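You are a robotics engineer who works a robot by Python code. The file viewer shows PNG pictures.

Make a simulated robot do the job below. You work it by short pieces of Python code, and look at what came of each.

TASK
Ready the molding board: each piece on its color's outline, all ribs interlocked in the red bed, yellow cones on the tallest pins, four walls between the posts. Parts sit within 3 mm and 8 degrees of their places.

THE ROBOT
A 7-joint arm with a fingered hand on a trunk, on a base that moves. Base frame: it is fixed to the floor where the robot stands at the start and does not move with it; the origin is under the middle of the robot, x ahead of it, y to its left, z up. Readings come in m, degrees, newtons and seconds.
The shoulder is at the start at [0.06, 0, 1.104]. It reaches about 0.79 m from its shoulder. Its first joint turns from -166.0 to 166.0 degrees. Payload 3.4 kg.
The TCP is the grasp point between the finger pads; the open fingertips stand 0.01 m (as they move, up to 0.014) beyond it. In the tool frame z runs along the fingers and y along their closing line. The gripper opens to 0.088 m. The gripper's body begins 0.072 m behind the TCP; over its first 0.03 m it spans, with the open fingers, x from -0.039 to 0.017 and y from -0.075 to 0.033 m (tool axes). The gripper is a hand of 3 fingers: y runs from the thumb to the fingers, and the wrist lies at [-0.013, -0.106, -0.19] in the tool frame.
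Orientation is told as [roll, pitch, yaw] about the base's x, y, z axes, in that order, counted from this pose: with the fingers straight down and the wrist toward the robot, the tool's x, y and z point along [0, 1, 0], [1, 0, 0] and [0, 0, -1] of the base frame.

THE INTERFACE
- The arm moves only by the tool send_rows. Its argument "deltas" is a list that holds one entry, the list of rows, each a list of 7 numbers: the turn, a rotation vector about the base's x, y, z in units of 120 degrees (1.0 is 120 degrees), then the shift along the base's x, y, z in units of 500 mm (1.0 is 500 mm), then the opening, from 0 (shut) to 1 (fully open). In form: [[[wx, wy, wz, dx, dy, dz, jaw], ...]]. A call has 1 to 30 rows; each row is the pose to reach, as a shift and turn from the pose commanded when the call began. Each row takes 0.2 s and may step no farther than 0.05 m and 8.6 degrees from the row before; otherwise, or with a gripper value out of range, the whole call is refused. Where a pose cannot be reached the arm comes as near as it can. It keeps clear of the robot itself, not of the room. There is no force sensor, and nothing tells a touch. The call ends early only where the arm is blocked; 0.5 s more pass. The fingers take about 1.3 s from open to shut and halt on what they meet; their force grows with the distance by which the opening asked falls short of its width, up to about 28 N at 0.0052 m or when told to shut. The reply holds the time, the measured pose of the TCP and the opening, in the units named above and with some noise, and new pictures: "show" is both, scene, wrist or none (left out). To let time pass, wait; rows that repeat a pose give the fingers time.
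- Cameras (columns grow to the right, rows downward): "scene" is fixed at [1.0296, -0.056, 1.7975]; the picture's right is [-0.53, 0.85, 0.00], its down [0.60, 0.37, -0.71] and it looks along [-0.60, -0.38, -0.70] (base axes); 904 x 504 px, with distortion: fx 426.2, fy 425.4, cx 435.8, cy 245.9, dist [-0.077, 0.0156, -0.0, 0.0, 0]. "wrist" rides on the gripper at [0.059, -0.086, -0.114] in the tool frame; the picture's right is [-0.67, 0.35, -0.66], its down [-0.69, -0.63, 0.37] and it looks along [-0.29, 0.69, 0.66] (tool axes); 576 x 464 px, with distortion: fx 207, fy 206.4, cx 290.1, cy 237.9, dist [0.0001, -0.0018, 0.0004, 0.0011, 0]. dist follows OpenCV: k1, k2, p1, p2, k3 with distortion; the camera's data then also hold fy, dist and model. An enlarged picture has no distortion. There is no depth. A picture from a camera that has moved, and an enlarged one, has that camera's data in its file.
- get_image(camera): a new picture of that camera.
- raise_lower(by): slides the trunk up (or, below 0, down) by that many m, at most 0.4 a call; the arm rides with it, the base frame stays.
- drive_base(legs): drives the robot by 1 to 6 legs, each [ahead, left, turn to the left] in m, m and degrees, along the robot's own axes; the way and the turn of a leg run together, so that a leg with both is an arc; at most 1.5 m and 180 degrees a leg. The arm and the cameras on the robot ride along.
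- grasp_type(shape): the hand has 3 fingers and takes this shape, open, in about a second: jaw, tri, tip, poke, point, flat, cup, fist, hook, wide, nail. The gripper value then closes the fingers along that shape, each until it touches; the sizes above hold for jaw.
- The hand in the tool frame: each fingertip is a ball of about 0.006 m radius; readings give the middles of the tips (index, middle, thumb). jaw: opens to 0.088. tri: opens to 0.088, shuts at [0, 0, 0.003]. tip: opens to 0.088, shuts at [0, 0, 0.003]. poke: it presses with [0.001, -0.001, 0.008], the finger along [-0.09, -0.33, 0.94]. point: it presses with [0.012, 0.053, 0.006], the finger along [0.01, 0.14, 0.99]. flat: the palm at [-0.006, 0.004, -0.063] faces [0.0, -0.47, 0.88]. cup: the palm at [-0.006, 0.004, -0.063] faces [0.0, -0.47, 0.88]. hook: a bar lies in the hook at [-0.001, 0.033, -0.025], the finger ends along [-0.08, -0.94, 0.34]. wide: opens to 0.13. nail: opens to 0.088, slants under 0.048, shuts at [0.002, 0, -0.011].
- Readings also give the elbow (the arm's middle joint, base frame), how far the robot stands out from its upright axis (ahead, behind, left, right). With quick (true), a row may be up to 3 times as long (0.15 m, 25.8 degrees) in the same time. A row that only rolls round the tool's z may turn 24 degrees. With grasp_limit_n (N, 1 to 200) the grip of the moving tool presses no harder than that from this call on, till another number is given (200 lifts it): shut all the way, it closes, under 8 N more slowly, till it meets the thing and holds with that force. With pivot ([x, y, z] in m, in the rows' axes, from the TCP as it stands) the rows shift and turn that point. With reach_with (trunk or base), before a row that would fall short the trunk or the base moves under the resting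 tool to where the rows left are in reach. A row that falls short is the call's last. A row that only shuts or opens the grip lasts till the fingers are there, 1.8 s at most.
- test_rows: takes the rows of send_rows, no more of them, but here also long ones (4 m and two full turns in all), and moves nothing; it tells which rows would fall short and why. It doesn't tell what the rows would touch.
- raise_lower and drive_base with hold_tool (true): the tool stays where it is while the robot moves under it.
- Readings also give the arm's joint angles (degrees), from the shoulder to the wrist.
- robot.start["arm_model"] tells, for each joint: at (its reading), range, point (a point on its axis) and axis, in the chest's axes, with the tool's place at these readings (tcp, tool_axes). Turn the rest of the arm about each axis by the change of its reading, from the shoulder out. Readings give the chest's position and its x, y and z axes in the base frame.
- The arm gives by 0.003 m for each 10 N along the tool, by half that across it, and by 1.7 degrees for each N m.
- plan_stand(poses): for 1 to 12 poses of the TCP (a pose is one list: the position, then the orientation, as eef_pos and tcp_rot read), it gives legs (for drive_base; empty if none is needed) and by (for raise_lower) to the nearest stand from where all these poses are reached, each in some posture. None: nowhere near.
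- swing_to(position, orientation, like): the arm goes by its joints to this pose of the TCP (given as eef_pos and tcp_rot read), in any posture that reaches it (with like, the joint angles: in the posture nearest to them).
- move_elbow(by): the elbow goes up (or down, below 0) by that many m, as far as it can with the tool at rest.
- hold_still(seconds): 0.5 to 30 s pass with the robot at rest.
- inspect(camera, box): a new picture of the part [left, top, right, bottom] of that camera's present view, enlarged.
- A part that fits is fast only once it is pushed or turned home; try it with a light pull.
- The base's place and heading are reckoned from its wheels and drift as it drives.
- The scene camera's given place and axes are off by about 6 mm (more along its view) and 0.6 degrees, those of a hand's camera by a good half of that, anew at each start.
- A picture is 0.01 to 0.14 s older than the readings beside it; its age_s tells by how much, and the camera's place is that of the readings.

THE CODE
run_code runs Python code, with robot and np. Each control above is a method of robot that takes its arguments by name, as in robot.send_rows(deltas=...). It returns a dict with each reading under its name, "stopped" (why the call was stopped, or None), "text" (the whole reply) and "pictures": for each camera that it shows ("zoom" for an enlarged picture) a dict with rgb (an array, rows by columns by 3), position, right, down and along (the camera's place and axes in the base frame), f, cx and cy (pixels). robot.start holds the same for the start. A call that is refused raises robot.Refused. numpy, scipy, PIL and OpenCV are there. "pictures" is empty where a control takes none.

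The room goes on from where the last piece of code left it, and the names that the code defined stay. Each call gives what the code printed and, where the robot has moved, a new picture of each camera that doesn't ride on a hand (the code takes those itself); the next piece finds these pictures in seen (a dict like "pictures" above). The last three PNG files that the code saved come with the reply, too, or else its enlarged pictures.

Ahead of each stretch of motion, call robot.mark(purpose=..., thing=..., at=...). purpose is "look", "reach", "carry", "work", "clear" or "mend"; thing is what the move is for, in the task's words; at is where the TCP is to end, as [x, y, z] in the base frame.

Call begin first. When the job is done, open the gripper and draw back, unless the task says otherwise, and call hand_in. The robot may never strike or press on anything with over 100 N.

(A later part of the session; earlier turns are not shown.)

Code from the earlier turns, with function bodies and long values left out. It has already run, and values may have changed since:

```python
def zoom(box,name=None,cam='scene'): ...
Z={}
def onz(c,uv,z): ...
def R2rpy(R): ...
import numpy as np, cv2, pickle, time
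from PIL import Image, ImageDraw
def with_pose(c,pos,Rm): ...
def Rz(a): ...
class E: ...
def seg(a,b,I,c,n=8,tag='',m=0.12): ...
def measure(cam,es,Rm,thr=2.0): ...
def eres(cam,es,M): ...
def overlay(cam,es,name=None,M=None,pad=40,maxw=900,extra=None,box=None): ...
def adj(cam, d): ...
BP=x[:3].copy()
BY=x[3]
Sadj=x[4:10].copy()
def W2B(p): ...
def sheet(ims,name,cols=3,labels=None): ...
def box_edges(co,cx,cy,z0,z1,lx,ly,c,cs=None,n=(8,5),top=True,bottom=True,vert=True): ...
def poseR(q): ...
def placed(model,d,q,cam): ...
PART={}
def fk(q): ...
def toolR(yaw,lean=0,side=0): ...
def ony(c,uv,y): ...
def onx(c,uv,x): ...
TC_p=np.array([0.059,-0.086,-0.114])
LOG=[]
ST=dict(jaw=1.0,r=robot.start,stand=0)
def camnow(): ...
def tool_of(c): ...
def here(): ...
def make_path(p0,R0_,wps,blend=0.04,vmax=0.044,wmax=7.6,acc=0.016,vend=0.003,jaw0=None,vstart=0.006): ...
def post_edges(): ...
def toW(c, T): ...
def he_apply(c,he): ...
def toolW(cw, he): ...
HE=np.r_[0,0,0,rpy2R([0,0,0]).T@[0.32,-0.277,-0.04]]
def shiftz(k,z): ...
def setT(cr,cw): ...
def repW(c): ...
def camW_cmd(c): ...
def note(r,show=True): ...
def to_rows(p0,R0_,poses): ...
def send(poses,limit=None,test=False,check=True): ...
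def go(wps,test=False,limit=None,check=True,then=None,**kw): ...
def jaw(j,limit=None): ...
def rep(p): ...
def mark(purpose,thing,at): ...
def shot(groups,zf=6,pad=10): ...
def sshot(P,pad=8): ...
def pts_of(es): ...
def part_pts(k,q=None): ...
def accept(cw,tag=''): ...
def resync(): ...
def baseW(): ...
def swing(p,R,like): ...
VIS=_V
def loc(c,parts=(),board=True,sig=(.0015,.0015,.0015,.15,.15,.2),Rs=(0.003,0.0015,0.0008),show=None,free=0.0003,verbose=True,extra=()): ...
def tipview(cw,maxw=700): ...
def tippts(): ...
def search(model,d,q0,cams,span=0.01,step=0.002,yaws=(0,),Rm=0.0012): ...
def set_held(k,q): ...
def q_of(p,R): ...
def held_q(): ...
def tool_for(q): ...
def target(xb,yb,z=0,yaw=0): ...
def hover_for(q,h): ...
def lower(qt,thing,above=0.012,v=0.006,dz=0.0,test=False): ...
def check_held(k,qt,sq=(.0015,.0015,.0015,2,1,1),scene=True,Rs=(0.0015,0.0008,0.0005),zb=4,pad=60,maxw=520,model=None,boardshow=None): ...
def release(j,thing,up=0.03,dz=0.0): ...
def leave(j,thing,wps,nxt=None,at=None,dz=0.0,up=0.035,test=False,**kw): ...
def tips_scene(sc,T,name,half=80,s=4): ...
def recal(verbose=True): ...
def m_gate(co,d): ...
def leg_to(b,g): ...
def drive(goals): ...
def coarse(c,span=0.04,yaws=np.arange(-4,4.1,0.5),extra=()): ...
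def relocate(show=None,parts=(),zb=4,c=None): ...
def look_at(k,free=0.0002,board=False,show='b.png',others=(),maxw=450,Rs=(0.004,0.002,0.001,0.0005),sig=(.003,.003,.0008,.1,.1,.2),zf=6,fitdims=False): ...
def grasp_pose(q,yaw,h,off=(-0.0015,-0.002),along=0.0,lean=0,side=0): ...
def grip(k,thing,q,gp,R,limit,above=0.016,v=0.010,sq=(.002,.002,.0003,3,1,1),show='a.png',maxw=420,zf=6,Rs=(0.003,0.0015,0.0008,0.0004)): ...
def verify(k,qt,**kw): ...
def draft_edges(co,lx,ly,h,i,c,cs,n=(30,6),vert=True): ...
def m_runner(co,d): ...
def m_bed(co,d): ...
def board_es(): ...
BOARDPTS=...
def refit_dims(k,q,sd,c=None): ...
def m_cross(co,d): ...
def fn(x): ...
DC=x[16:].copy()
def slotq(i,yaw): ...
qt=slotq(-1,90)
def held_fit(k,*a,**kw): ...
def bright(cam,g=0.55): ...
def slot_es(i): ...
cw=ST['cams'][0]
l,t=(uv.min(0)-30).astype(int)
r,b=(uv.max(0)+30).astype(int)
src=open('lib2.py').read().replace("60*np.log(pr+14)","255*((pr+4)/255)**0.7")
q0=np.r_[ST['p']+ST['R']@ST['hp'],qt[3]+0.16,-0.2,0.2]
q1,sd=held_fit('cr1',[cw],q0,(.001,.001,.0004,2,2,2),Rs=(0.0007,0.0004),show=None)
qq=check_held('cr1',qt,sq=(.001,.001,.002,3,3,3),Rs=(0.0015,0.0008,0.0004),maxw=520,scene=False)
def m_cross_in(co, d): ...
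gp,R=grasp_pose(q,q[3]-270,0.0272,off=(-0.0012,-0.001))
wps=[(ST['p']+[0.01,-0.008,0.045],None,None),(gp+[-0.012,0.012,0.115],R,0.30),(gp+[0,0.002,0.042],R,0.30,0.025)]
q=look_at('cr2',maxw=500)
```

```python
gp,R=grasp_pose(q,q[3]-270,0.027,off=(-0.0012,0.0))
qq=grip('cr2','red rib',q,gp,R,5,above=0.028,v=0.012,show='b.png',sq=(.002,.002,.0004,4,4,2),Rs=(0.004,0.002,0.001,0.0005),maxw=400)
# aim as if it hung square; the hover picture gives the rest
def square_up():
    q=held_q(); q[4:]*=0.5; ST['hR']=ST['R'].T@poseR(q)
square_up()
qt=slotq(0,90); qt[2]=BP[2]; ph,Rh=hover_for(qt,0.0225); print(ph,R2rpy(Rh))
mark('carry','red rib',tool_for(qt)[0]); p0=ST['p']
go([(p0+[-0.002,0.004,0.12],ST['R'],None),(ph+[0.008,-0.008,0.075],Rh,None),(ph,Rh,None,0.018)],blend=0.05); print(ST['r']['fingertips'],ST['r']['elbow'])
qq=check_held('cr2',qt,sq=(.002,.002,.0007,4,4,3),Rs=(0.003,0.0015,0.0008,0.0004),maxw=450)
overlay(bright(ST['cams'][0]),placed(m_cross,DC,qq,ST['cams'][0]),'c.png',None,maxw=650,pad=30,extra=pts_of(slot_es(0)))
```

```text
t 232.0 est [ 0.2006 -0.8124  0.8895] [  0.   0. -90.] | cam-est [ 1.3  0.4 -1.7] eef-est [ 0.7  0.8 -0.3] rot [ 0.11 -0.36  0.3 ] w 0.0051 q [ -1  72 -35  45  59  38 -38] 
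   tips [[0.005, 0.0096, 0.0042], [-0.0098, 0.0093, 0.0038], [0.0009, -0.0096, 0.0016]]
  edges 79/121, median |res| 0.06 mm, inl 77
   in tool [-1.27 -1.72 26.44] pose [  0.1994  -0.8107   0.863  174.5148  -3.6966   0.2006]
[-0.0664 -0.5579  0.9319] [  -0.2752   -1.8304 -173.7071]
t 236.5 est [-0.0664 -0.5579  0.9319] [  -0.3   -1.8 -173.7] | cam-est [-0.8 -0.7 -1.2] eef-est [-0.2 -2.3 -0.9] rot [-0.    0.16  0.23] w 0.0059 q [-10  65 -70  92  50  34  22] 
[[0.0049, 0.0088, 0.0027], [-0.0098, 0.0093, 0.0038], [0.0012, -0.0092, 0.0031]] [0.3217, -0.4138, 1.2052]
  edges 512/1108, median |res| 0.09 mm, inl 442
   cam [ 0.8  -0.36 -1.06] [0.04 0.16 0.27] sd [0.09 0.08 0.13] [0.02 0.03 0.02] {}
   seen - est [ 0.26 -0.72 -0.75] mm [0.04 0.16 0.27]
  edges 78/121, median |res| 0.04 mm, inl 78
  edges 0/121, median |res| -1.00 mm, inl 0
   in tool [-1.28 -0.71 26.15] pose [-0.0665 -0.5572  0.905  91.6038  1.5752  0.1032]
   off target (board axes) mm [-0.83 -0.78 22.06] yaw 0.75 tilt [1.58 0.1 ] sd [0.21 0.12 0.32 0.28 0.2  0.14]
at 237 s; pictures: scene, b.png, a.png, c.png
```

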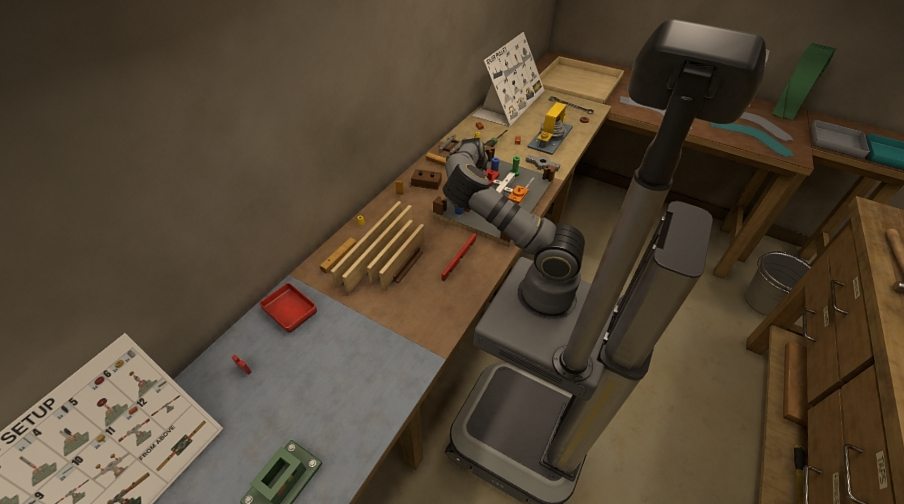

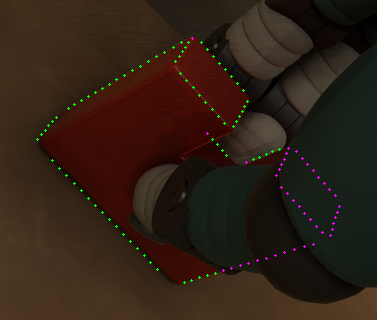

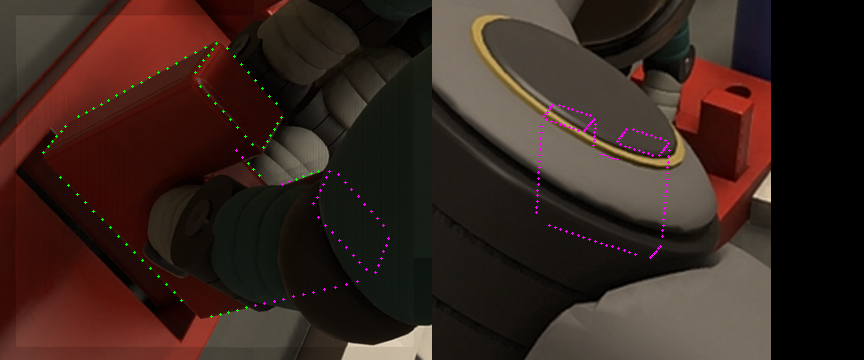

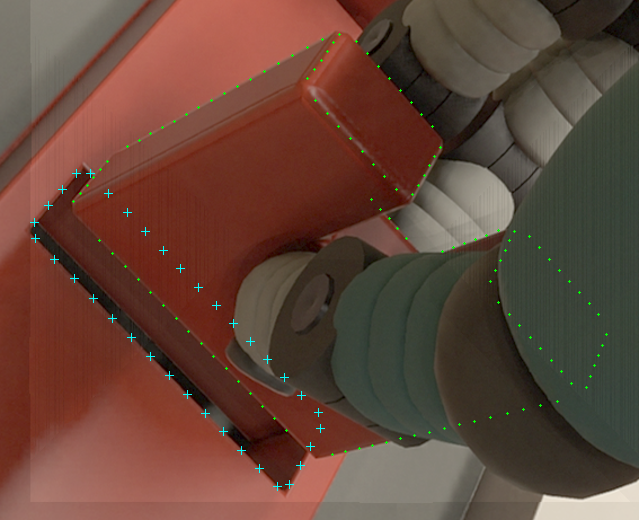

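```python
lower(qt,'red rib',0.0178,v=0.005,dz=0.0); print(ST['r']['fingertips'])
qq=check_held('cr2',qt,sq=(.001,.001,.002,3,3,3),Rs=(0.002,0.001,0.0005),maxw=520,scene=False,model=m_cross_in)
overlay(bright(ST['cams'][0]),placed(m_cross_in,DC,qq,ST['cams'][0]),'a.png',None,maxw=520,pad=90)
```

```text
t 237.9 est [-0.0661 -0.5579  0.9091] [  -0.3   -0.4 -174.2] | cam-est [0.1 0.3 0.7] eef-est [1.2 0.7 0.8] rot [-0.07 -0.27 -0.1 ] w 0.006 q [ -8  66 -67  90  50  34  22] 
[[0.0049, 0.0088, 0.0027], [-0.0098, 0.0093, 0.0038], [0.0012, -0.0092, 0.0031]]
  edges 470/1108, median |res| 0.09 mm, inl 399
   cam [0.1  0.15 0.61] [ 0.04 -0.25 -0.05] sd [0.09 0.08 0.12] [0.02 0.03 0.02] {}
   seen - est [0.63 0.3  0.24] mm [ 0.04 -0.25 -0.05]
  edges 44/85, median |res| 0.04 mm, inl 44
   in tool [-1.41 -0.99 25.92] pose [-0.0647 -0.5559  0.8834 90.5655 -0.4515 -0.2638]
   off target (board axes) mm [1.02 0.46 0.48] yaw -0.28 tilt [-0.45 -0.26] sd [0.6  0.28 0.51 0.54 0.55 0.35]
at 238 s; pictures: scene, a.png
```

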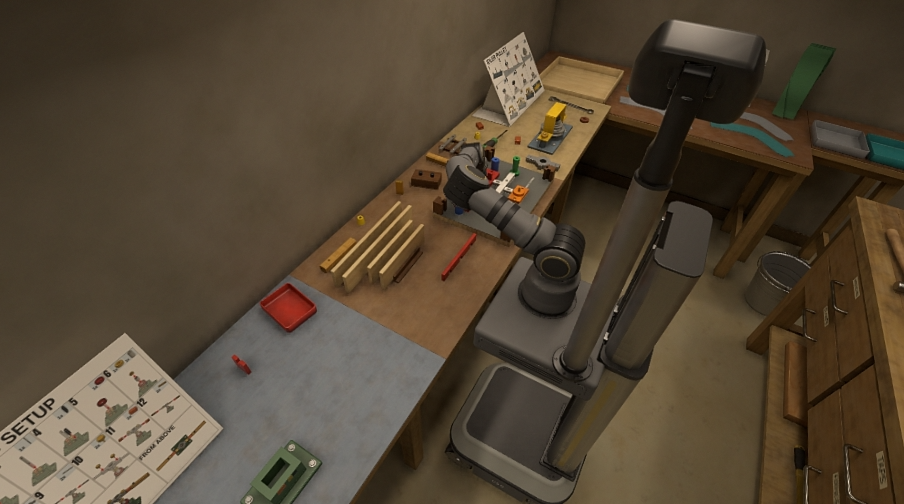

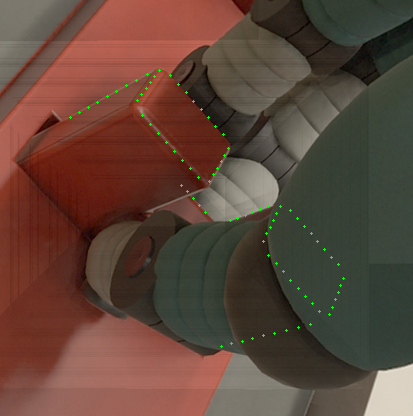

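```python
leave(0.30,'red rib',None,up=0.045,dz=-0.0004)
verify('cr2',qt,sq=(.001,.001,.001,2,3,2),model=m_cross_in,scene=False); PART['cr2']['noref']=True; recal()
r2s=adj(Z['r2'],Sadj); print('legs',onz(r2s,[(331,466),(343,451),(311,455),(466,237),(476,222),(449,229)],0.0))
z=zoom([380,380,530,504],'b.png'); zs=adj(z,Sadj)
q=PART['cr3']['q']
for side in(20,-20):
    R=toolR(q[3]-90,0,side); print(side,R@[-0.013,-0.106,-0.19],R@TC_p)
```

```text
t 240.5 est [-0.0655 -0.5576  0.9539] [  -0.3   -0.2 -174.2] | cam-est [ 0.2 -0.7 -0.9] eef-est [0.3 0.4 0.4] rot [-0.25  0.03 -0.02] w 0.027 q [-10  62 -71  90  47  38  22] 
   seen - est [ 0.23  0.26 -1.14] mm [-0.03  0.01 -0.02]
  edges 55/85, median |res| 0.07 mm, inl 55
   cr2 seated off (board axes) mm [0.84 0.04 0.6 ] yaw 0.08 tilt [-0.18  0.49]
psi -1.87 t [0.0074 0.0186 0.0011] rms [0.56 0.63 0.57]
legs [[ 0.6058 -0.4033  0.    ]
 [ 0.5611 -0.3972  0.    ]
 [ 0.6113 -0.4599  0.    ]
 [-0.1776 -0.4148  0.    ]
 [-0.2467 -0.4126 -0.    ]
 [-0.1762 -0.4744  0.    ]]
20 [-0.1069 -0.0759  0.1741] [-0.0858  0.0175  0.1273]
-20 [-0.1054  0.054   0.183 ] [-0.0849  0.0955  0.0869]
at 240 s; pictures: scene, a.png, b.png
```

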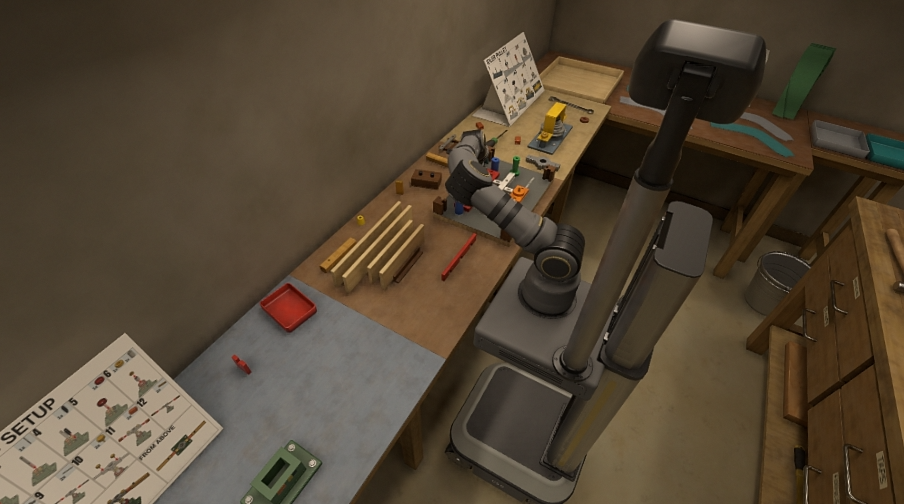

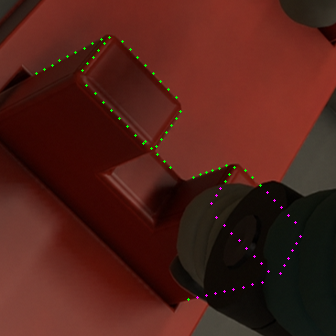

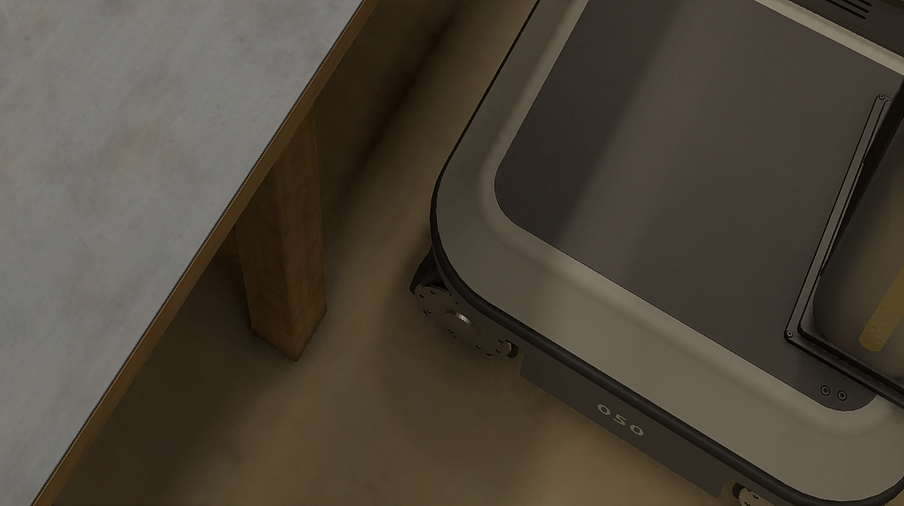

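```python
print(onz(zs,[(297,361),(327,313),(251,328)],0.0))
lib=r'''
def drive(goals):
    b=baseW(); legs=[]; b0=b
    for g in goals: legs.append(leg_to(b,g)); b=g
    print('legs',np.round(legs,3).tolist()); r=robot.drive_base(legs=legs); ST['stand']+=1; ST['r']=r
    # take the asked landing as the estimate; the wheels' reckoning drifts more
    o=r['robot x, y, heading']; ST['psi']=b[2]-o[2]; ST['t']=np.r_[np.array(b[:2])-(Rz(ST['psi'])@[o[0],o[1],0])[:2],ST['t'][2]]
    c=camnow(); ST['p'],ST['R']=toolW(repW(c),HE); ST['cp'],ST['cR']=tool_of(c); note(r); LOG[-1]['resync']=True
    print('stands out',r['stands out'],r['text'].split('\n')[-1]); return r
def coarse2(c,span=0.012):
    best=None; es=[e for e in board_es() if e.tag in('edge','post','top','slot')]
    es=[E(e.P[::3],e.T[::3],e.I[::3],e.c,e.tag) for e in es]
    for dx in np.arange(-span,span+1e-6,0.004):
        for dy in np.arange(-span,span+1e-6,0.004):
            cc=adj(c,np.r_[dx,dy,0,0,0,0]); M=measure(cc,es,0.002); s=np.exp(-(eres(cc,es,M)/2.0)**2).sum()
            if best is None or s>best[0]: best=(s,dx,dy,cc)
    print('   coarse',best[:3]); return best[3]
def relocate(show=None,parts=(),zb=4,span=0.012):
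    c=shot([(BOARDPTS,zb)]+[part_pts(k) for k in parts])
    cw=loc(coarse2(c,span),parts,sig=(.004,.004,.002,.15,.15,.8),Rs=(0.005,0.003,0.0015,0.0008),show=show); accept(cw,'board'); recal(); print('base',np.round(baseW(),3)); return cw
'''
open('lib19.py','w').write(lib); exec(lib)
gp,R=grasp_pose(PART['cr3']['q'],q[3]-90,0.028,off=(-0.0012,0.0),side=-15)
mark('reach','red rib',gp)
go([(ST['p']+[0.0,0.0,0.05],None,None)],vstart=0.012)
b=baseW(); drive([(0.62,-0.094,b[2])])
cw=relocate('a.png')
```

```text
[[ 0.6082 -0.4038  0.    ]
 [ 0.5541 -0.4031  0.    ]
 [ 0.6074 -0.4611  0.    ]]
t 241.5 est [-0.0652 -0.5573  1.0043] [  -0.3   -0.2 -174.3] | cam-est [-0.4 -0.7 -1.6] eef-est [-1.3  0.7  0.4] rot [-0.13 -0.08 -0.01] w 0.027 q [-11  59 -76  88  45  44  22] 
legs [[-0.007, 0.323, 0.0]]
t 243.8 est [ 0.2525 -0.5434  1.0024] [  -0.2   -0.3 -174.6] | cam-est [0. 0. 0.] eef-est [0.9 1.2 0.8] rot [0. 0. 0.] w 0.027 q [-11  59 -76  88  45  44  22] 
stands out [0.513, 0.267, 0.281, 0.426] chest axes: [[0.0509, -0.9987, -0.0001], [0.9987, 0.0509, 0.0002], [-0.0002, -0.0001, 1.0]]
   coarse (np.float64(117.18551879718024), np.float64(0.008), np.float64(-0.004))
  edges 550/1108, median |res| 0.17 mm, inl 400
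   cam [-2.    5.22 -0.2 ] [-0.1  -0.11  0.46] sd [0.17 0.17 0.23] [0.03 0.02 0.01] {}
   seen - est [ 5.8   0.31 -0.45] mm [-0.1  -0.11  0.46]
psi -1.61 t [0.0081 0.0193 0.0009] rms [0. 0. 0.]
base [  0.622  -0.091 -88.609]
at 244 s; pictures: scene, a.png
```

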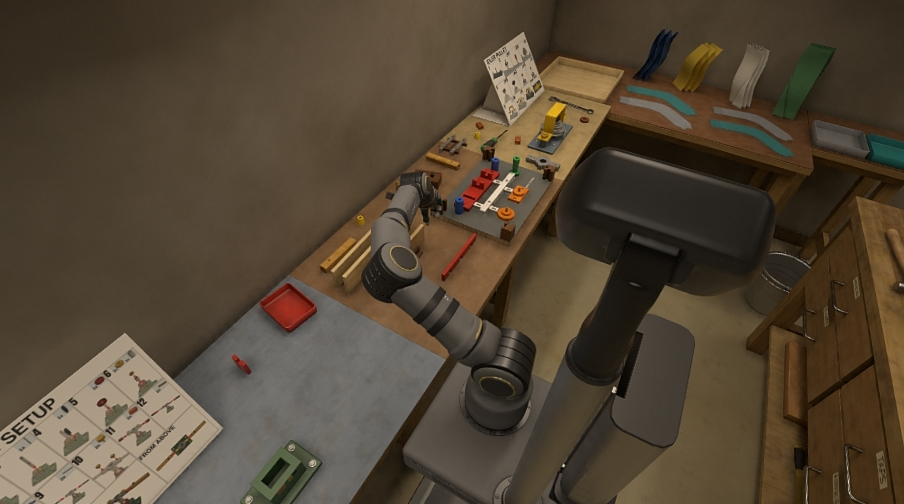

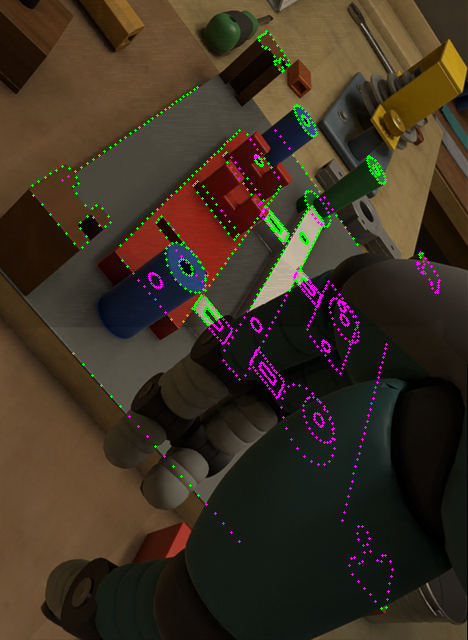

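```python
q=PART['cr3']['q']; gp,R=grasp_pose(q,q[3]-90,0.028,off=(-0.0012,0.0),side=-15); print(R2rpy(R))
wps=[(np.array([0.56,-0.645,1.0]),toolR(-90),None),(gp+[-0.01,0.012,0.105],R,0.30),(gp+[0,0,0.042],R,0.30,0.025)]
mark('reach','red rib',gp); go(wps,blend=[0.15,0.04]); print(ST['r']['fingertips'],ST['r']['elbow'])
q=look_at('cr3',maxw=500,Rs=(0.006,0.003,0.0015,0.0008,0.0005))
```

```text
[-15.       0.      -0.6885]
t 249.8 est [ 0.8431 -0.7165  0.9309] [-15.    0.   -0.7] | cam-est [ 1.6  0.9 -0.4] eef-est [-0.1  1.4  1.7] rot [0.01 0.14 0.21] w 0.027 q [ -15   59   -9   54   51   55 -108] 
[[0.0051, 0.0194, 0.0035], [-0.0102, 0.019, 0.0039], [0.0, -0.0199, 0.0033]] [0.6886, -0.382, 1.2087]
  edges 89/121, median |res| 0.06 mm, inl 88
   cr3 seen - expected [-1.56 -2.44 -1.29 -0.03]
at 250 s; pictures: scene, b.png
```

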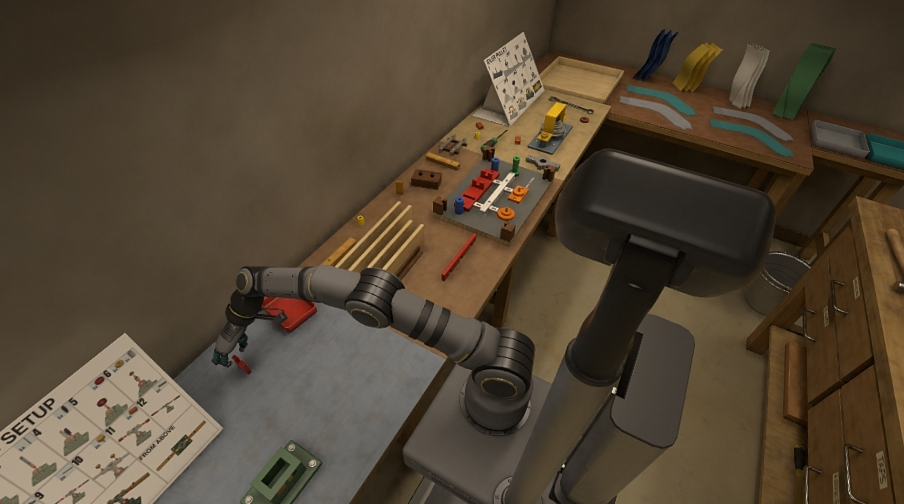

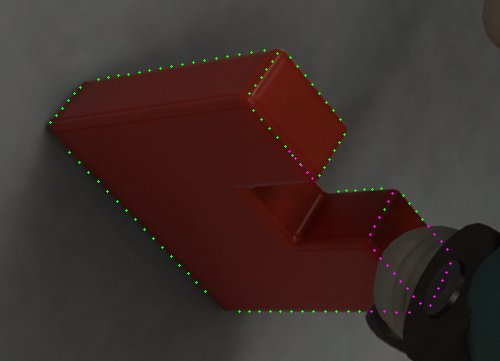

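```python
gp,R=grasp_pose(q,q[3]-90,0.0275,off=(-0.0012,0.0),side=-15)
qq=grip('cr3','red rib',q,gp,R,5,above=0.028,v=0.012,show='b.png',sq=(.002,.002,.0004,4,4,2),Rs=(0.004,0.002,0.001,0.0005),maxw=400)
square_up()
qt=slotq(1,90); qt[2]=BP[2]; ph,Rh=hover_for(qt,0.0225); print(ph,R2rpy(Rh))
mark('carry','red rib',tool_for(qt)[0]); p0=ST['p']; b=baseW(); goal=(-0.15,-0.103,-89.1)
go([(p0+[-0.002,0.006,0.085],ST['R'],None),(np.r_[ph[0]+b[0]-goal[0],ph[1]+b[1]-goal[1],1.005],Rh,None)],blend=0.05)
drive([goal]); cw=relocate('a.png',span=0.016)
```

```text
t 252.8 est [ 0.8415 -0.7189  0.8871] [-15.    0.   -0.7] | cam-est [-0.5  0.8 -0.7] eef-est [-0.4  0.7  0.9] rot [-0.11  0.12  0.22] w 0.0055 q [ -14   64   -7   53   52   51 -111] 
   tips [[0.0057, 0.008, 0.0026], [-0.0092, 0.0074, 0.0036], [0.0003, -0.0111, 0.0035]]
  edges 71/121, median |res| 0.07 mm, inl 60
   in tool [ 5.01 -0.29 26.81] pose [ 0.8412 -0.721   0.86   87.2683 -0.0697 -0.5154]
[-0.0005 -0.5532  0.9326] [-15.2563   0.0439   2.8603]
t 255.1 est [ 0.7712 -0.5408  1.005 ] [-15.3   0.    2.9] | cam-est [0.1 1.7 0.2] eef-est [0.6 0.6 0.2] rot [-0.02  0.04 -0.09] w 0.0046 q [ -12   13   -8  114   53   50 -126] 
legs [[-0.003, -0.772, -0.491]]
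t 259.4 est [-0.0044 -0.5551  1.0057] [-15.1   0.1   2.1] | cam-est [0. 0. 0.] eef-est [-1.  -1.2  0.4] rot [0. 0. 0.] w 0.0042 q [ -12   13   -8  114   53   50 -126] 
stands out [0.48, 0.268, 0.278, 0.257] chest axes: [[0.0344, -0.9994, 0.0003], [0.9994, 0.0344, -0.0012], [0.0012, 0.0004, 1.0]]
   coarse (np.float64(123.43237513022356), np.float64(-0.004), np.float64(0.0))
  edges 483/1108, median |res| 0.09 mm, inl 433
   cam [-0.48 -0.1  -0.71] [-0.12 -0.04  0.4 ] sd [0.16 0.13 0.12] [0.03 0.04 0.02] {}
   seen - est [-3.84  0.32 -0.48] mm [-0.12 -0.04  0.4 ]
psi -0.80 t [-0.0025  0.0249  0.0002] rms [0. 0. 0.]
base [ -0.157  -0.104 -88.7  ]
at 259 s; pictures: scene, b.png, a.png
```

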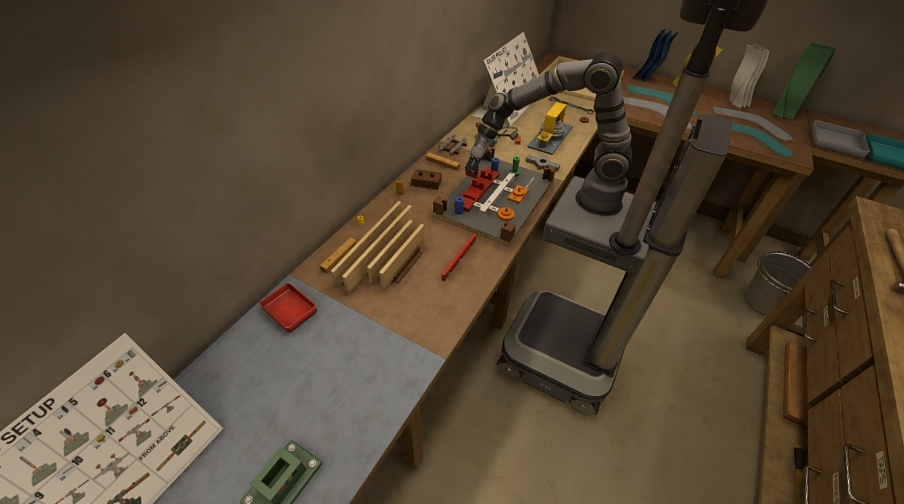

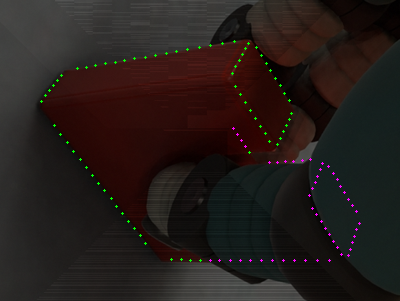

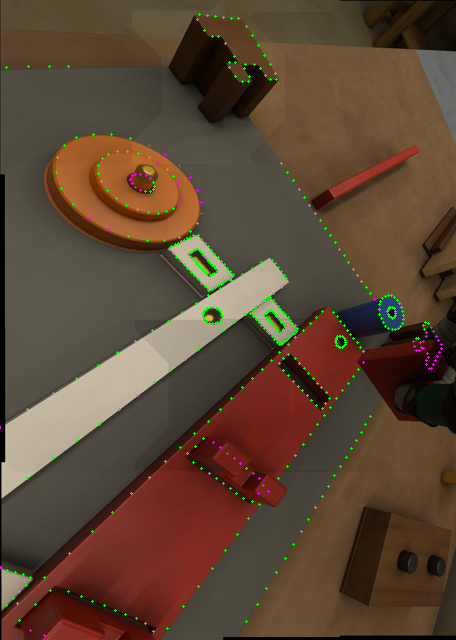

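```python
c=shot([part_pts('cr3',held_q())],pad=16); sc=sshot(part_pts('cr3',held_q()),14)
qq,sd=held_fit('cr3',[c,sc],held_q(),[.002,.002,.001,4,4,4],Rs=(0.003,0.0015,0.0008,0.0004),pad=40,maxw=420,show='b.png'); set_held('cr3',qq)
ph,Rh=hover_for(qt,0.021); print(R2rpy(Rh)); mark('carry','red rib',tool_for(qt)[0])
go([(ph+[0,0,0.035],Rh,None),(ph,Rh,None,0.016)],blend=0.02); print(ST['r']['fingertips'])
qq=check_held('cr3',qt,sq=(.001,.001,.0007,3,3,3),Rs=(0.002,0.001,0.0005),maxw=480)
```

```text
edges 72/121, median |res| 0.03 mm, inl 71
  edges 58/121, median |res| 0.04 mm, inl 54
   in tool [ 5.72 -1.31 25.33] pose [-0.0095 -0.556   0.9793 87.413  -1.7847 -0.6181]
[-15.7206   1.9158   5.9498]
t 260.9 est [ 0.0013 -0.5539  0.9298] [-15.7   1.9   5.9] | cam-est [-0.1  0.4 -0.7] eef-est [-2.1 -0.5  0.2] rot [ 0.    0.1  -0.04] w 0.0065 q [ -10   23   -4  116   60   42 -140] 
[[0.0057, 0.0068, 0.0033], [-0.0092, 0.0072, 0.0024], [0.0004, -0.011, 0.0013]]
  edges 385/1108, median |res| 0.10 mm, inl 336
   cam [-0.34  0.1  -0.13] [-0.12  0.04 -0.18] sd [0.1  0.1  0.11] [0.03 0.04 0.03] {}
   seen - est [-0.65 -0.38 -0.03] mm [-0.12  0.04 -0.18]
  edges 69/121, median |res| 0.03 mm, inl 68
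  edges 68/121, median |res| 0.15 mm, inl 51
   in tool [ 5.63 -1.98 24.73] pose [-0.0021 -0.5558  0.9045 94.2526  1.4597 -0.3684]
   off target (board axes) mm [-1.33 -0.39 21.6 ] yaw 3.40 tilt [ 1.46 -0.37] sd [0.06 0.07 0.05 0.21 0.15 0.12]
at 261 s; pictures: scene, b.png, a.png
```

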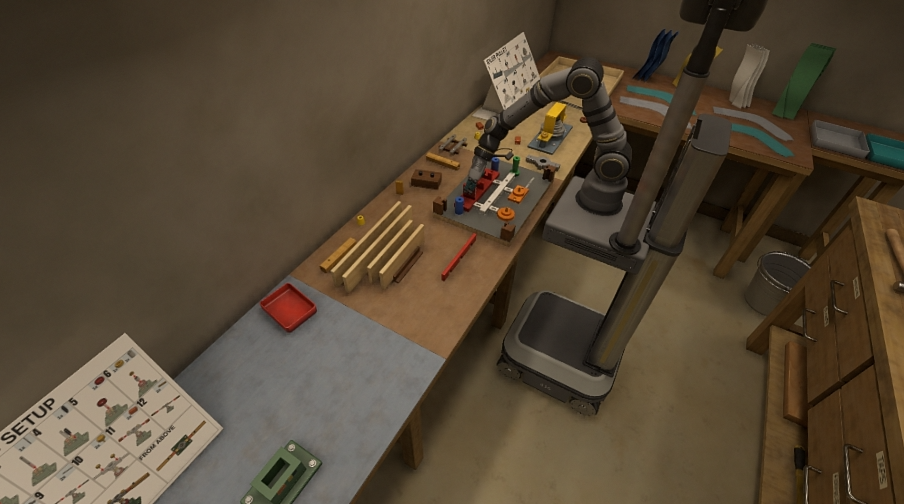

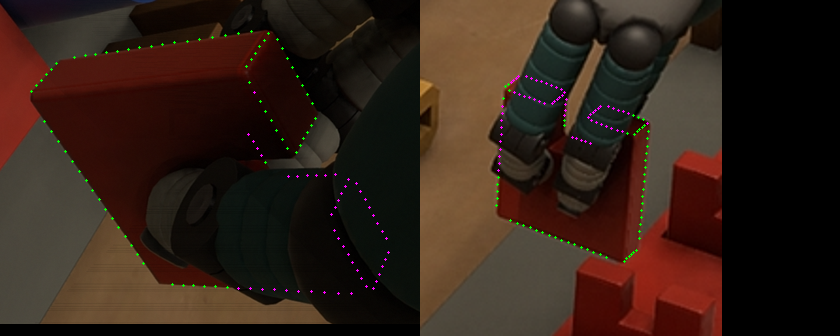

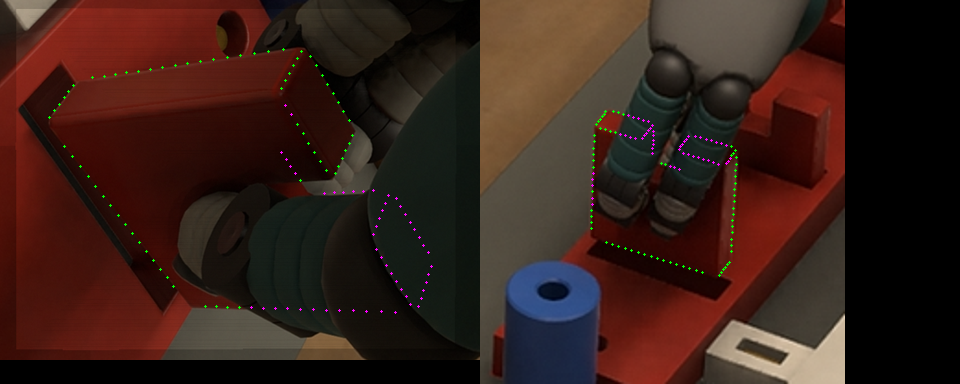

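```python
ph,Rh=hover_for(qt,0.0178); print(R2rpy(Rh))
go([(ph,Rh,None,0.006)],vstart=0.003,vend=0.002); print(ST['r']['fingertips'])
qq=check_held('cr3',qt,sq=(.001,.001,.0007,3,3,3),Rs=(0.0015,0.0008,0.0005),maxw=480)
```

```text
[-16.2398   0.5177   2.3488]
t 262.1 est [ 0.0014 -0.5538  0.926 ] [-16.2   0.5   2.3] | cam-est [ 0.4 -0.3 -2. ] eef-est [-1.1 -0.   0.6] rot [0.12 0.03 0.41] w 0.006 q [ -10   23   -3  118   65   40 -142] 
[[0.0057, 0.0068, 0.0033], [-0.0092, 0.0072, 0.0024], [0.0004, -0.011, 0.0013]]
  edges 351/1108, median |res| 0.10 mm, inl 318
   cam [-0.18 -0.57  0.26] [-0.02  0.09  0.32] sd [0.11 0.14 0.12] [0.05 0.04 0.04] {}
   seen - est [ 0.15 -0.12  0.16] mm [-0.02  0.09  0.32]
  edges 70/121, median |res| 0.02 mm, inl 67
  edges 65/121, median |res| 0.18 mm, inl 51
   in tool [ 5.73 -1.66 24.98] pose [-0.0003 -0.5555  0.9006 90.6474 -0.5563  0.2013]
   off target (board axes) mm [ 0.43 -0.11 17.69] yaw -0.20 tilt [-0.56  0.2 ] sd [0.06 0.08 0.06 0.23 0.15 0.13]
at 262 s; pictures: scene, a.png
```

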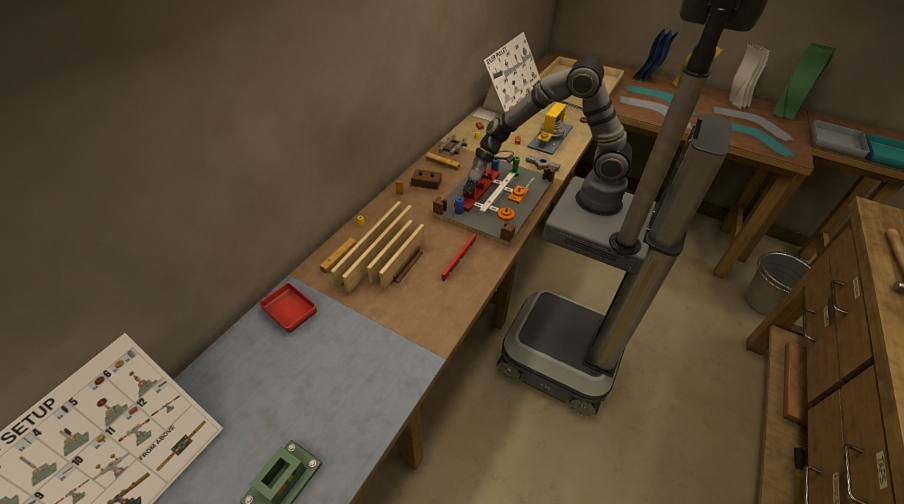

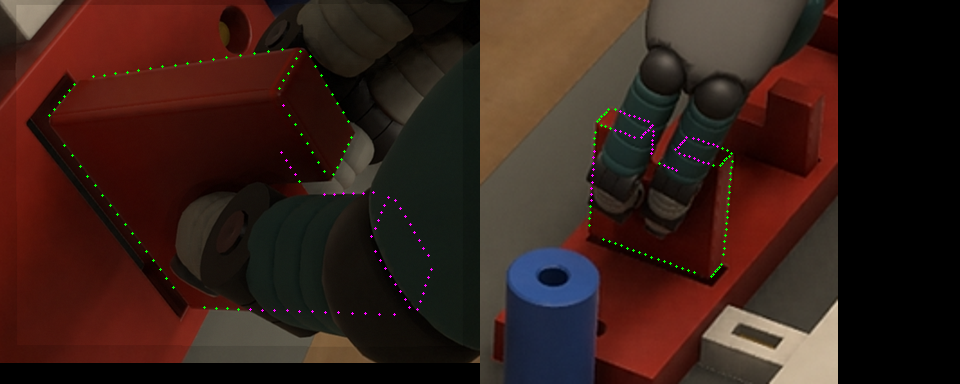

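```python
lower(qt,'red rib',0.0165,v=0.005,dz=0.0012); print(ST['r']['fingertips'])
qq=check_held('cr3',qt,sq=(.001,.001,.002,3,3,3),Rs=(0.002,0.001,0.0005),maxw=420,model=m_cross_in)
```

```text
t 263.4 est [ 0.0014 -0.5539  0.9097] [-16.    1.2   2.9] | cam-est [-1.2  0.9 -1.2] eef-est [-0.6  0.2  1.1] rot [ 0.32 -0.27 -0.3 ] w 0.006 q [  -9   26   -2  117   67   39 -145] 
[[0.0057, 0.0068, 0.0033], [-0.0092, 0.0072, 0.0024], [0.0004, -0.011, 0.0013]]
  edges 320/1108, median |res| 0.09 mm, inl 286
   cam [0.04 0.58 0.24] [ 0.17 -0.31 -0.41] sd [0.12 0.12 0.12] [0.05 0.05 0.04] {}
   seen - est [-0.04  0.23  0.47] mm [ 0.17 -0.31 -0.41]
  edges 36/85, median |res| 0.03 mm, inl 35
  edges 31/85, median |res| 0.10 mm, inl 27
   in tool [ 6.04 -1.96 24.81] pose [-0.001  -0.5548  0.8847 90.9504 -0.1443 -0.6307]
   off target (board axes) mm [-0.22  0.66  1.73] yaw 0.10 tilt [-0.14 -0.63] sd [0.31 0.15 0.11 0.5  0.42 0.25]
at 263 s; pictures: scene, a.png
```

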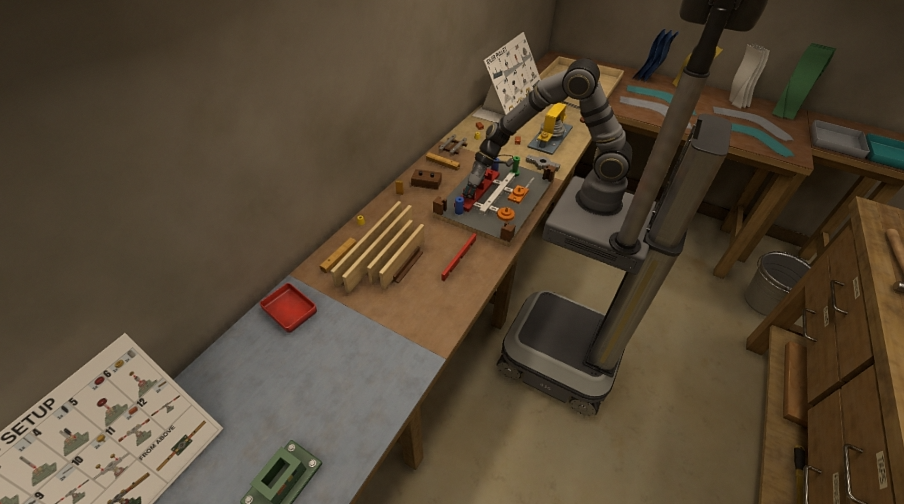

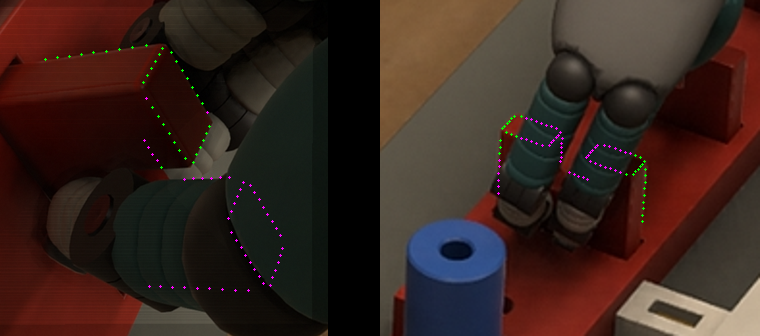

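```python
leave(0.30,'red rib',None,up=0.048)
verify('cr3',qt,sq=(.001,.001,.001,2,3,2),model=m_cross_in); PART['cr3']['noref']=True; recal()
cRib=camW_cmd(shot([part_pts(k) for k in('cr1','cr2','cr3')])); cRib=with_pose(cRib,VIS[-1]['pos'],VIS[-1]['R'])
lib=r'''
def m_long(co,d):
    L,T,H,nw,nd=d[:5]; z0=0.0003; es=box_edges(co,0,0,z0,H,L,T,'red',n=(40,5),bottom=False); sy=np.sign(co[1]); y=sy*T/2
    xs=[-L/2]+[v for x in d[5:8] for v in(x-nw/2,x+nw/2)]+[L/2]
    for a,b in zip(xs[::2],xs[1::2]): es.append(seg([a,y,z0],[b,y,z0],[0,0,1],'red',8,'bot'))
    for sx in(-1,1):
        if co[0]*sx>L/2: es.append(seg([sx*L/2,-T/2,z0],[sx*L/2,T/2,z0],[0,0,1],'red',4,'bot',0.2))
    for x in d[5:8]:
        s=np.sign(co[0]-x); es+=[seg([x-nw/2,y,nd],[x+nw/2,y,nd],[0,0,1],'red',5,'notch',.2),seg([x+s*nw/2,y,z0],[x+s*nw/2,y,nd],[s,0,0],'red',6,'notch',.2)]
    return es
'''
open('lib20.py','w').write(lib); exec(lib)
PART['long']['m']=m_long; PART['long']['d']=np.array([.199,.0092,.0274,.012,.014,-.065,0,.065])
q=PART['long']['q']; gp,R=grasp_pose(q,q[3]-90,0.0225,off=(0,0),along=-0.020)
wps=[(ST['p']+[0.012,0.003,0.025],None,None),(gp+[-0.015,-0.008,0.09],R,0.30),(gp+[0,0,0.032],R,0.30,0.025)]
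mark('reach','long red rib',gp); go(wps,blend=0.05,vstart=0.012); print(ST['r']['fingertips'],ST['r']['elbow'])
q=look_at('long',maxw=800,zf=4)
```

```text
t 265.8 est [ 0.0013 -0.5537  0.9582] [-15.9   0.8   2.5] | cam-est [-0.   1.3 -1.5] eef-est [-1.   0.8 -0.8] rot [0.04 0.01 0.18] w 0.0273 q [ -11   18   -4  117   59   43 -134] 
   seen - est [ 0.33  0.62 -0.99] mm [ 0.06 -0.    0.02]
  edges 73/85, median |res| 0.10 mm, inl 73
  edges 83/85, median |res| 0.07 mm, inl 71
   cr3 seated off (board axes) mm [-0.07  0.07  0.06] yaw 0.55 tilt [0.68 0.08]
psi -0.90 t [-0.0014  0.0247  0.0011] rms [0.59 0.37 0.73]
t 271.2 est [ 0.2182 -0.4551  0.9157] [  0.    0.  -89.1] | cam-est [-0.5 -0.2 -1.1] eef-est [-0.9 -1.3  0.7] rot [ 0.11 -0.07  0.52] w 0.0273 q [-106   48  -56  106   11   26   58] 
[[0.0052, 0.0205, 0.0033], [-0.009, 0.0189, 0.0045], [-0.0007, -0.0196, 0.0017]] [0.052, -0.1568, 1.2671]
  edges 141/167, median |res| 0.06 mm, inl 137
   long seen - expected [-0.06  0.12  0.28 -0.56]
at 271 s; pictures: scene, a.png, b.png
```

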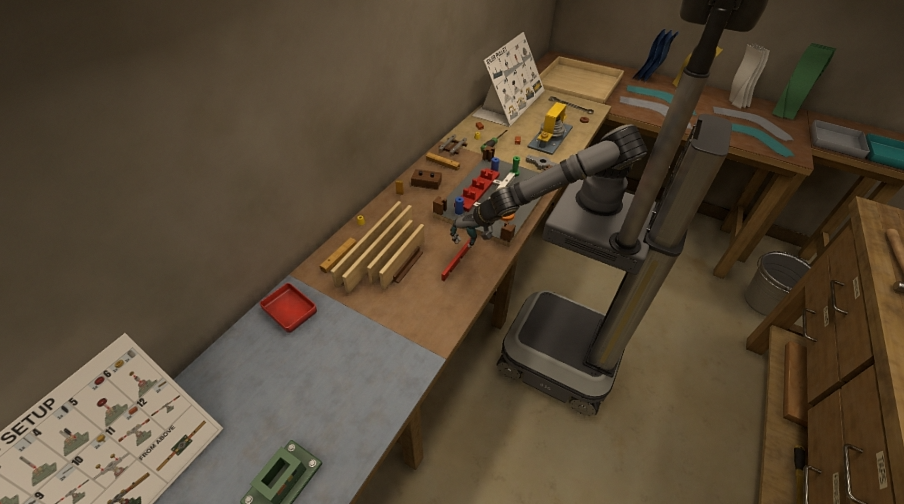

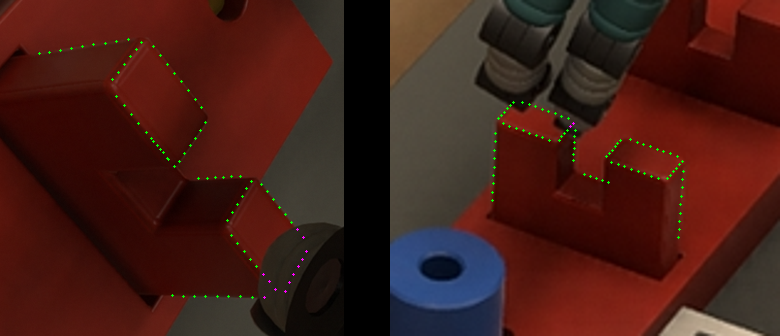

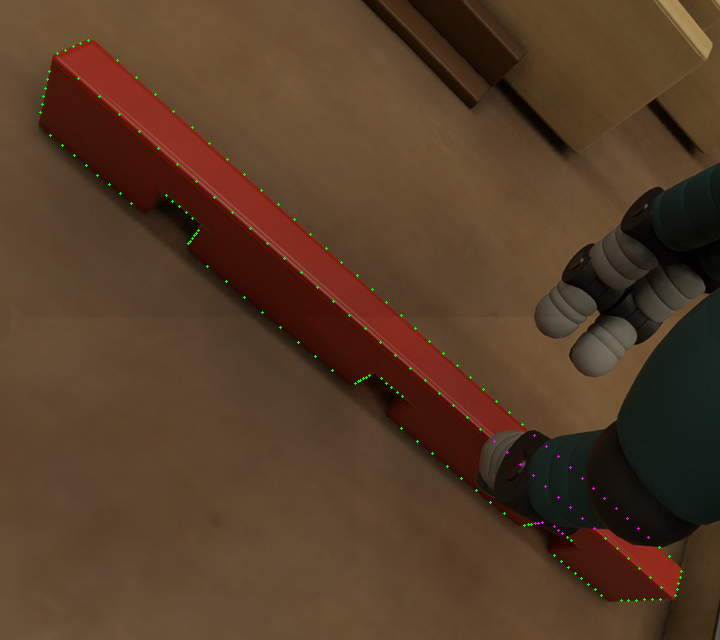

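```python
sc=sshot(np.vstack([part_pts(k) for k in('cr1','cr2','cr3')]),12); ims=[]
for k in('cr1','cr2','cr3'):
    q0=PART[k]['q'].copy(); q0[2]=BP[2]
    q1,sd=held_fit(k,[sc],q0,(.0007,.0007,.0001,1.5,1.5,1.0),Rs=(0.001,0.0006),show=None,model=m_cross_in); PART[k]['q']=q1
    print(k,'notch at',np.round(W2B(q1[:3]+poseR(q1)@[0,0,0.037])*1000,2),np.round(q1[3:],2))
    ims.append(overlay(sc,placed(m_cross_in,DC,q1,sc),None,None,pad=15,maxw=330))
sheet(ims,'a.png',3)
q=refit_dims('long',q,[.0005,.0003,.0006,.0004,.0006,.0002,.0002,.0002])
gp,R=grasp_pose(q,q[3]-90,0.0225,off=(0,0),along=-0.020)
qq=grip('long','long red rib',q,gp,R,9,above=0.02,v=0.012,show='b.png',sq=(.002,.002,.0004,4,4,1),zf=4,Rs=(0.008,0.004,0.002,0.001,0.0005),maxw=600)
```

```text
edges 85/85, median |res| 0.06 mm, inl 77
cr1 notch at [-45.55 -64.05  37.01] [90.14  0.53  0.22]
  edges 84/85, median |res| 0.05 mm, inl 75
cr2 notch at [ 20.25 -63.96  37.01] [91.05  0.34  0.24]
  edges 84/85, median |res| 0.04 mm, inl 73
cr3 notch at [ 85.04 -64.3   37.  ] [91.5   0.45  0.3 ]
  edges 140/167, median |res| 0.05 mm, inl 137
  edges 171/171, median |res| 0.06 mm, inl 169
   dims [199.13   9.21  27.49  11.74  14.01 -64.94  -0.04  65.14] z [0.15 0.22]
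t 274.0 est [ 0.2182 -0.4548  0.8839] [  0.    0.  -89.7] | cam-est [-2.1 -1.3 -2.2] eef-est [-2.  -0.3 -0.9] rot [0.09 0.06 0.15] w 0.0061 q [-104   52  -53  105   12   24   60] 
   tips [[0.0052, 0.0063, 0.0027], [-0.0087, 0.0057, 0.0031], [0.0004, -0.0127, 0.0022]]
  edges 139/167, median |res| 0.06 mm, inl 119
   in tool [20.73 -2.32 21.61] pose [ 0.2389 -0.4523  0.8623 -2.2401  2.663   0.0107]
at 274 s; pictures: scene, a.png, b.png
```

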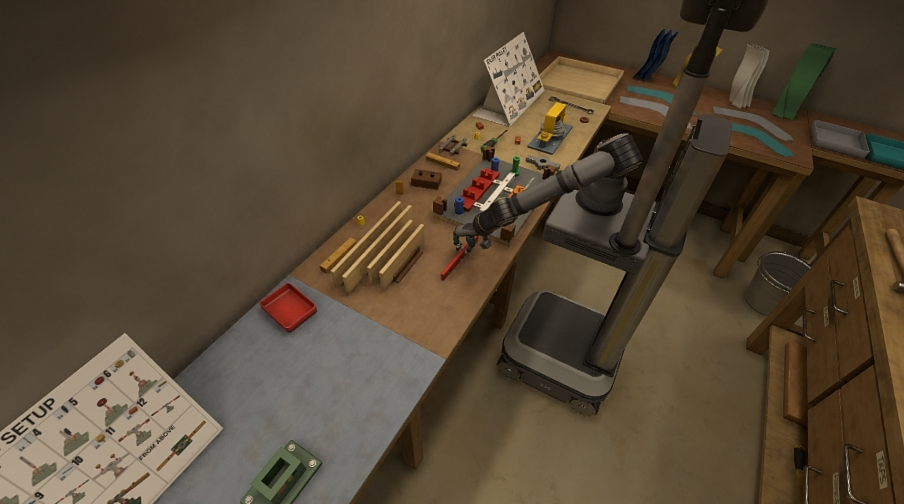

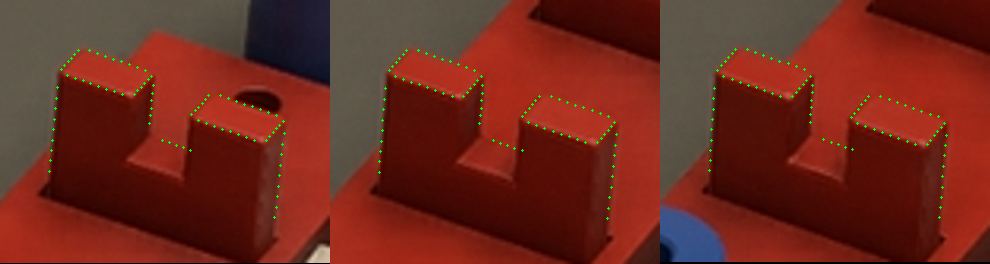

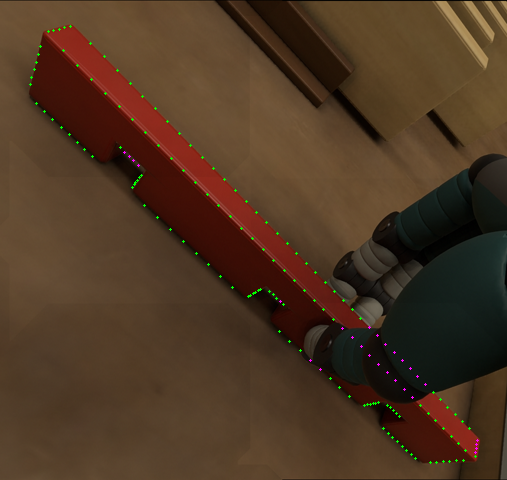

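```python
square_up()
qt=target(19.9,-64.25,0.016,0.0); ph,Rh=hover_for(qt,0.042); print(ph,R2rpy(Rh))
mark('carry','long red rib',tool_for(qt)[0]); p0=ST['p']
go([(p0+[-0.002,-0.005,0.112],ST['R'],None),(ph+[0.012,0.003,0.04],Rh,None),(ph,Rh,None,0.012)],blend=0.05,acc=0.012); print(ST['r']['fingertips'],ST['r']['elbow'])
qq=check_held('long',qt,sq=(.002,.002,.002,4,4,4),Rs=(0.008,0.004,0.002,0.001,0.0005),maxw=700,pad=30)
```

```text
[-0.0863 -0.5592  0.9626] [ -0.0548  -1.3304 -86.5357]
t 277.7 est [-0.0863 -0.5592  0.9626] [ -0.1  -1.3 -86.5] | cam-est [-1.3 -0.7 -1. ] eef-est [-2.  -1.7  0.1] rot [ 0.28  0.28 -0.02] w 0.0041 q [-48   8 -41 133   9   4  -1] 
[[0.0052, 0.0063, 0.0027], [-0.0098, 0.0058, 0.0041], [0.0004, -0.0127, 0.0022]] [-0.1192, -0.2459, 1.3581]
  edges 577/1108, median |res| 0.08 mm, inl 527
   cam [-0.45 -1.98 -1.15] [ 0.28  0.22 -0.02] sd [0.08 0.11 0.06] [0.04 0.02 0.01] {}
   seen - est [-0.91 -1.42 -1.38] mm [ 0.28  0.22 -0.02]
  edges 150/167, median |res| 0.08 mm, inl 128
  edges 123/171, median |res| 0.13 mm, inl 91
   in tool [20.44 -2.04 20.83] pose [-0.067  -0.5578  0.9403  1.6466 -1.7443  0.8357]
   off target (board axes) mm [-1.29 -1.59 41.34] yaw 0.77 tilt [-1.74  0.84] sd [0.06 0.06 0.06 0.03 0.13 0.05]
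at 278 s; pictures: scene, a.png
```

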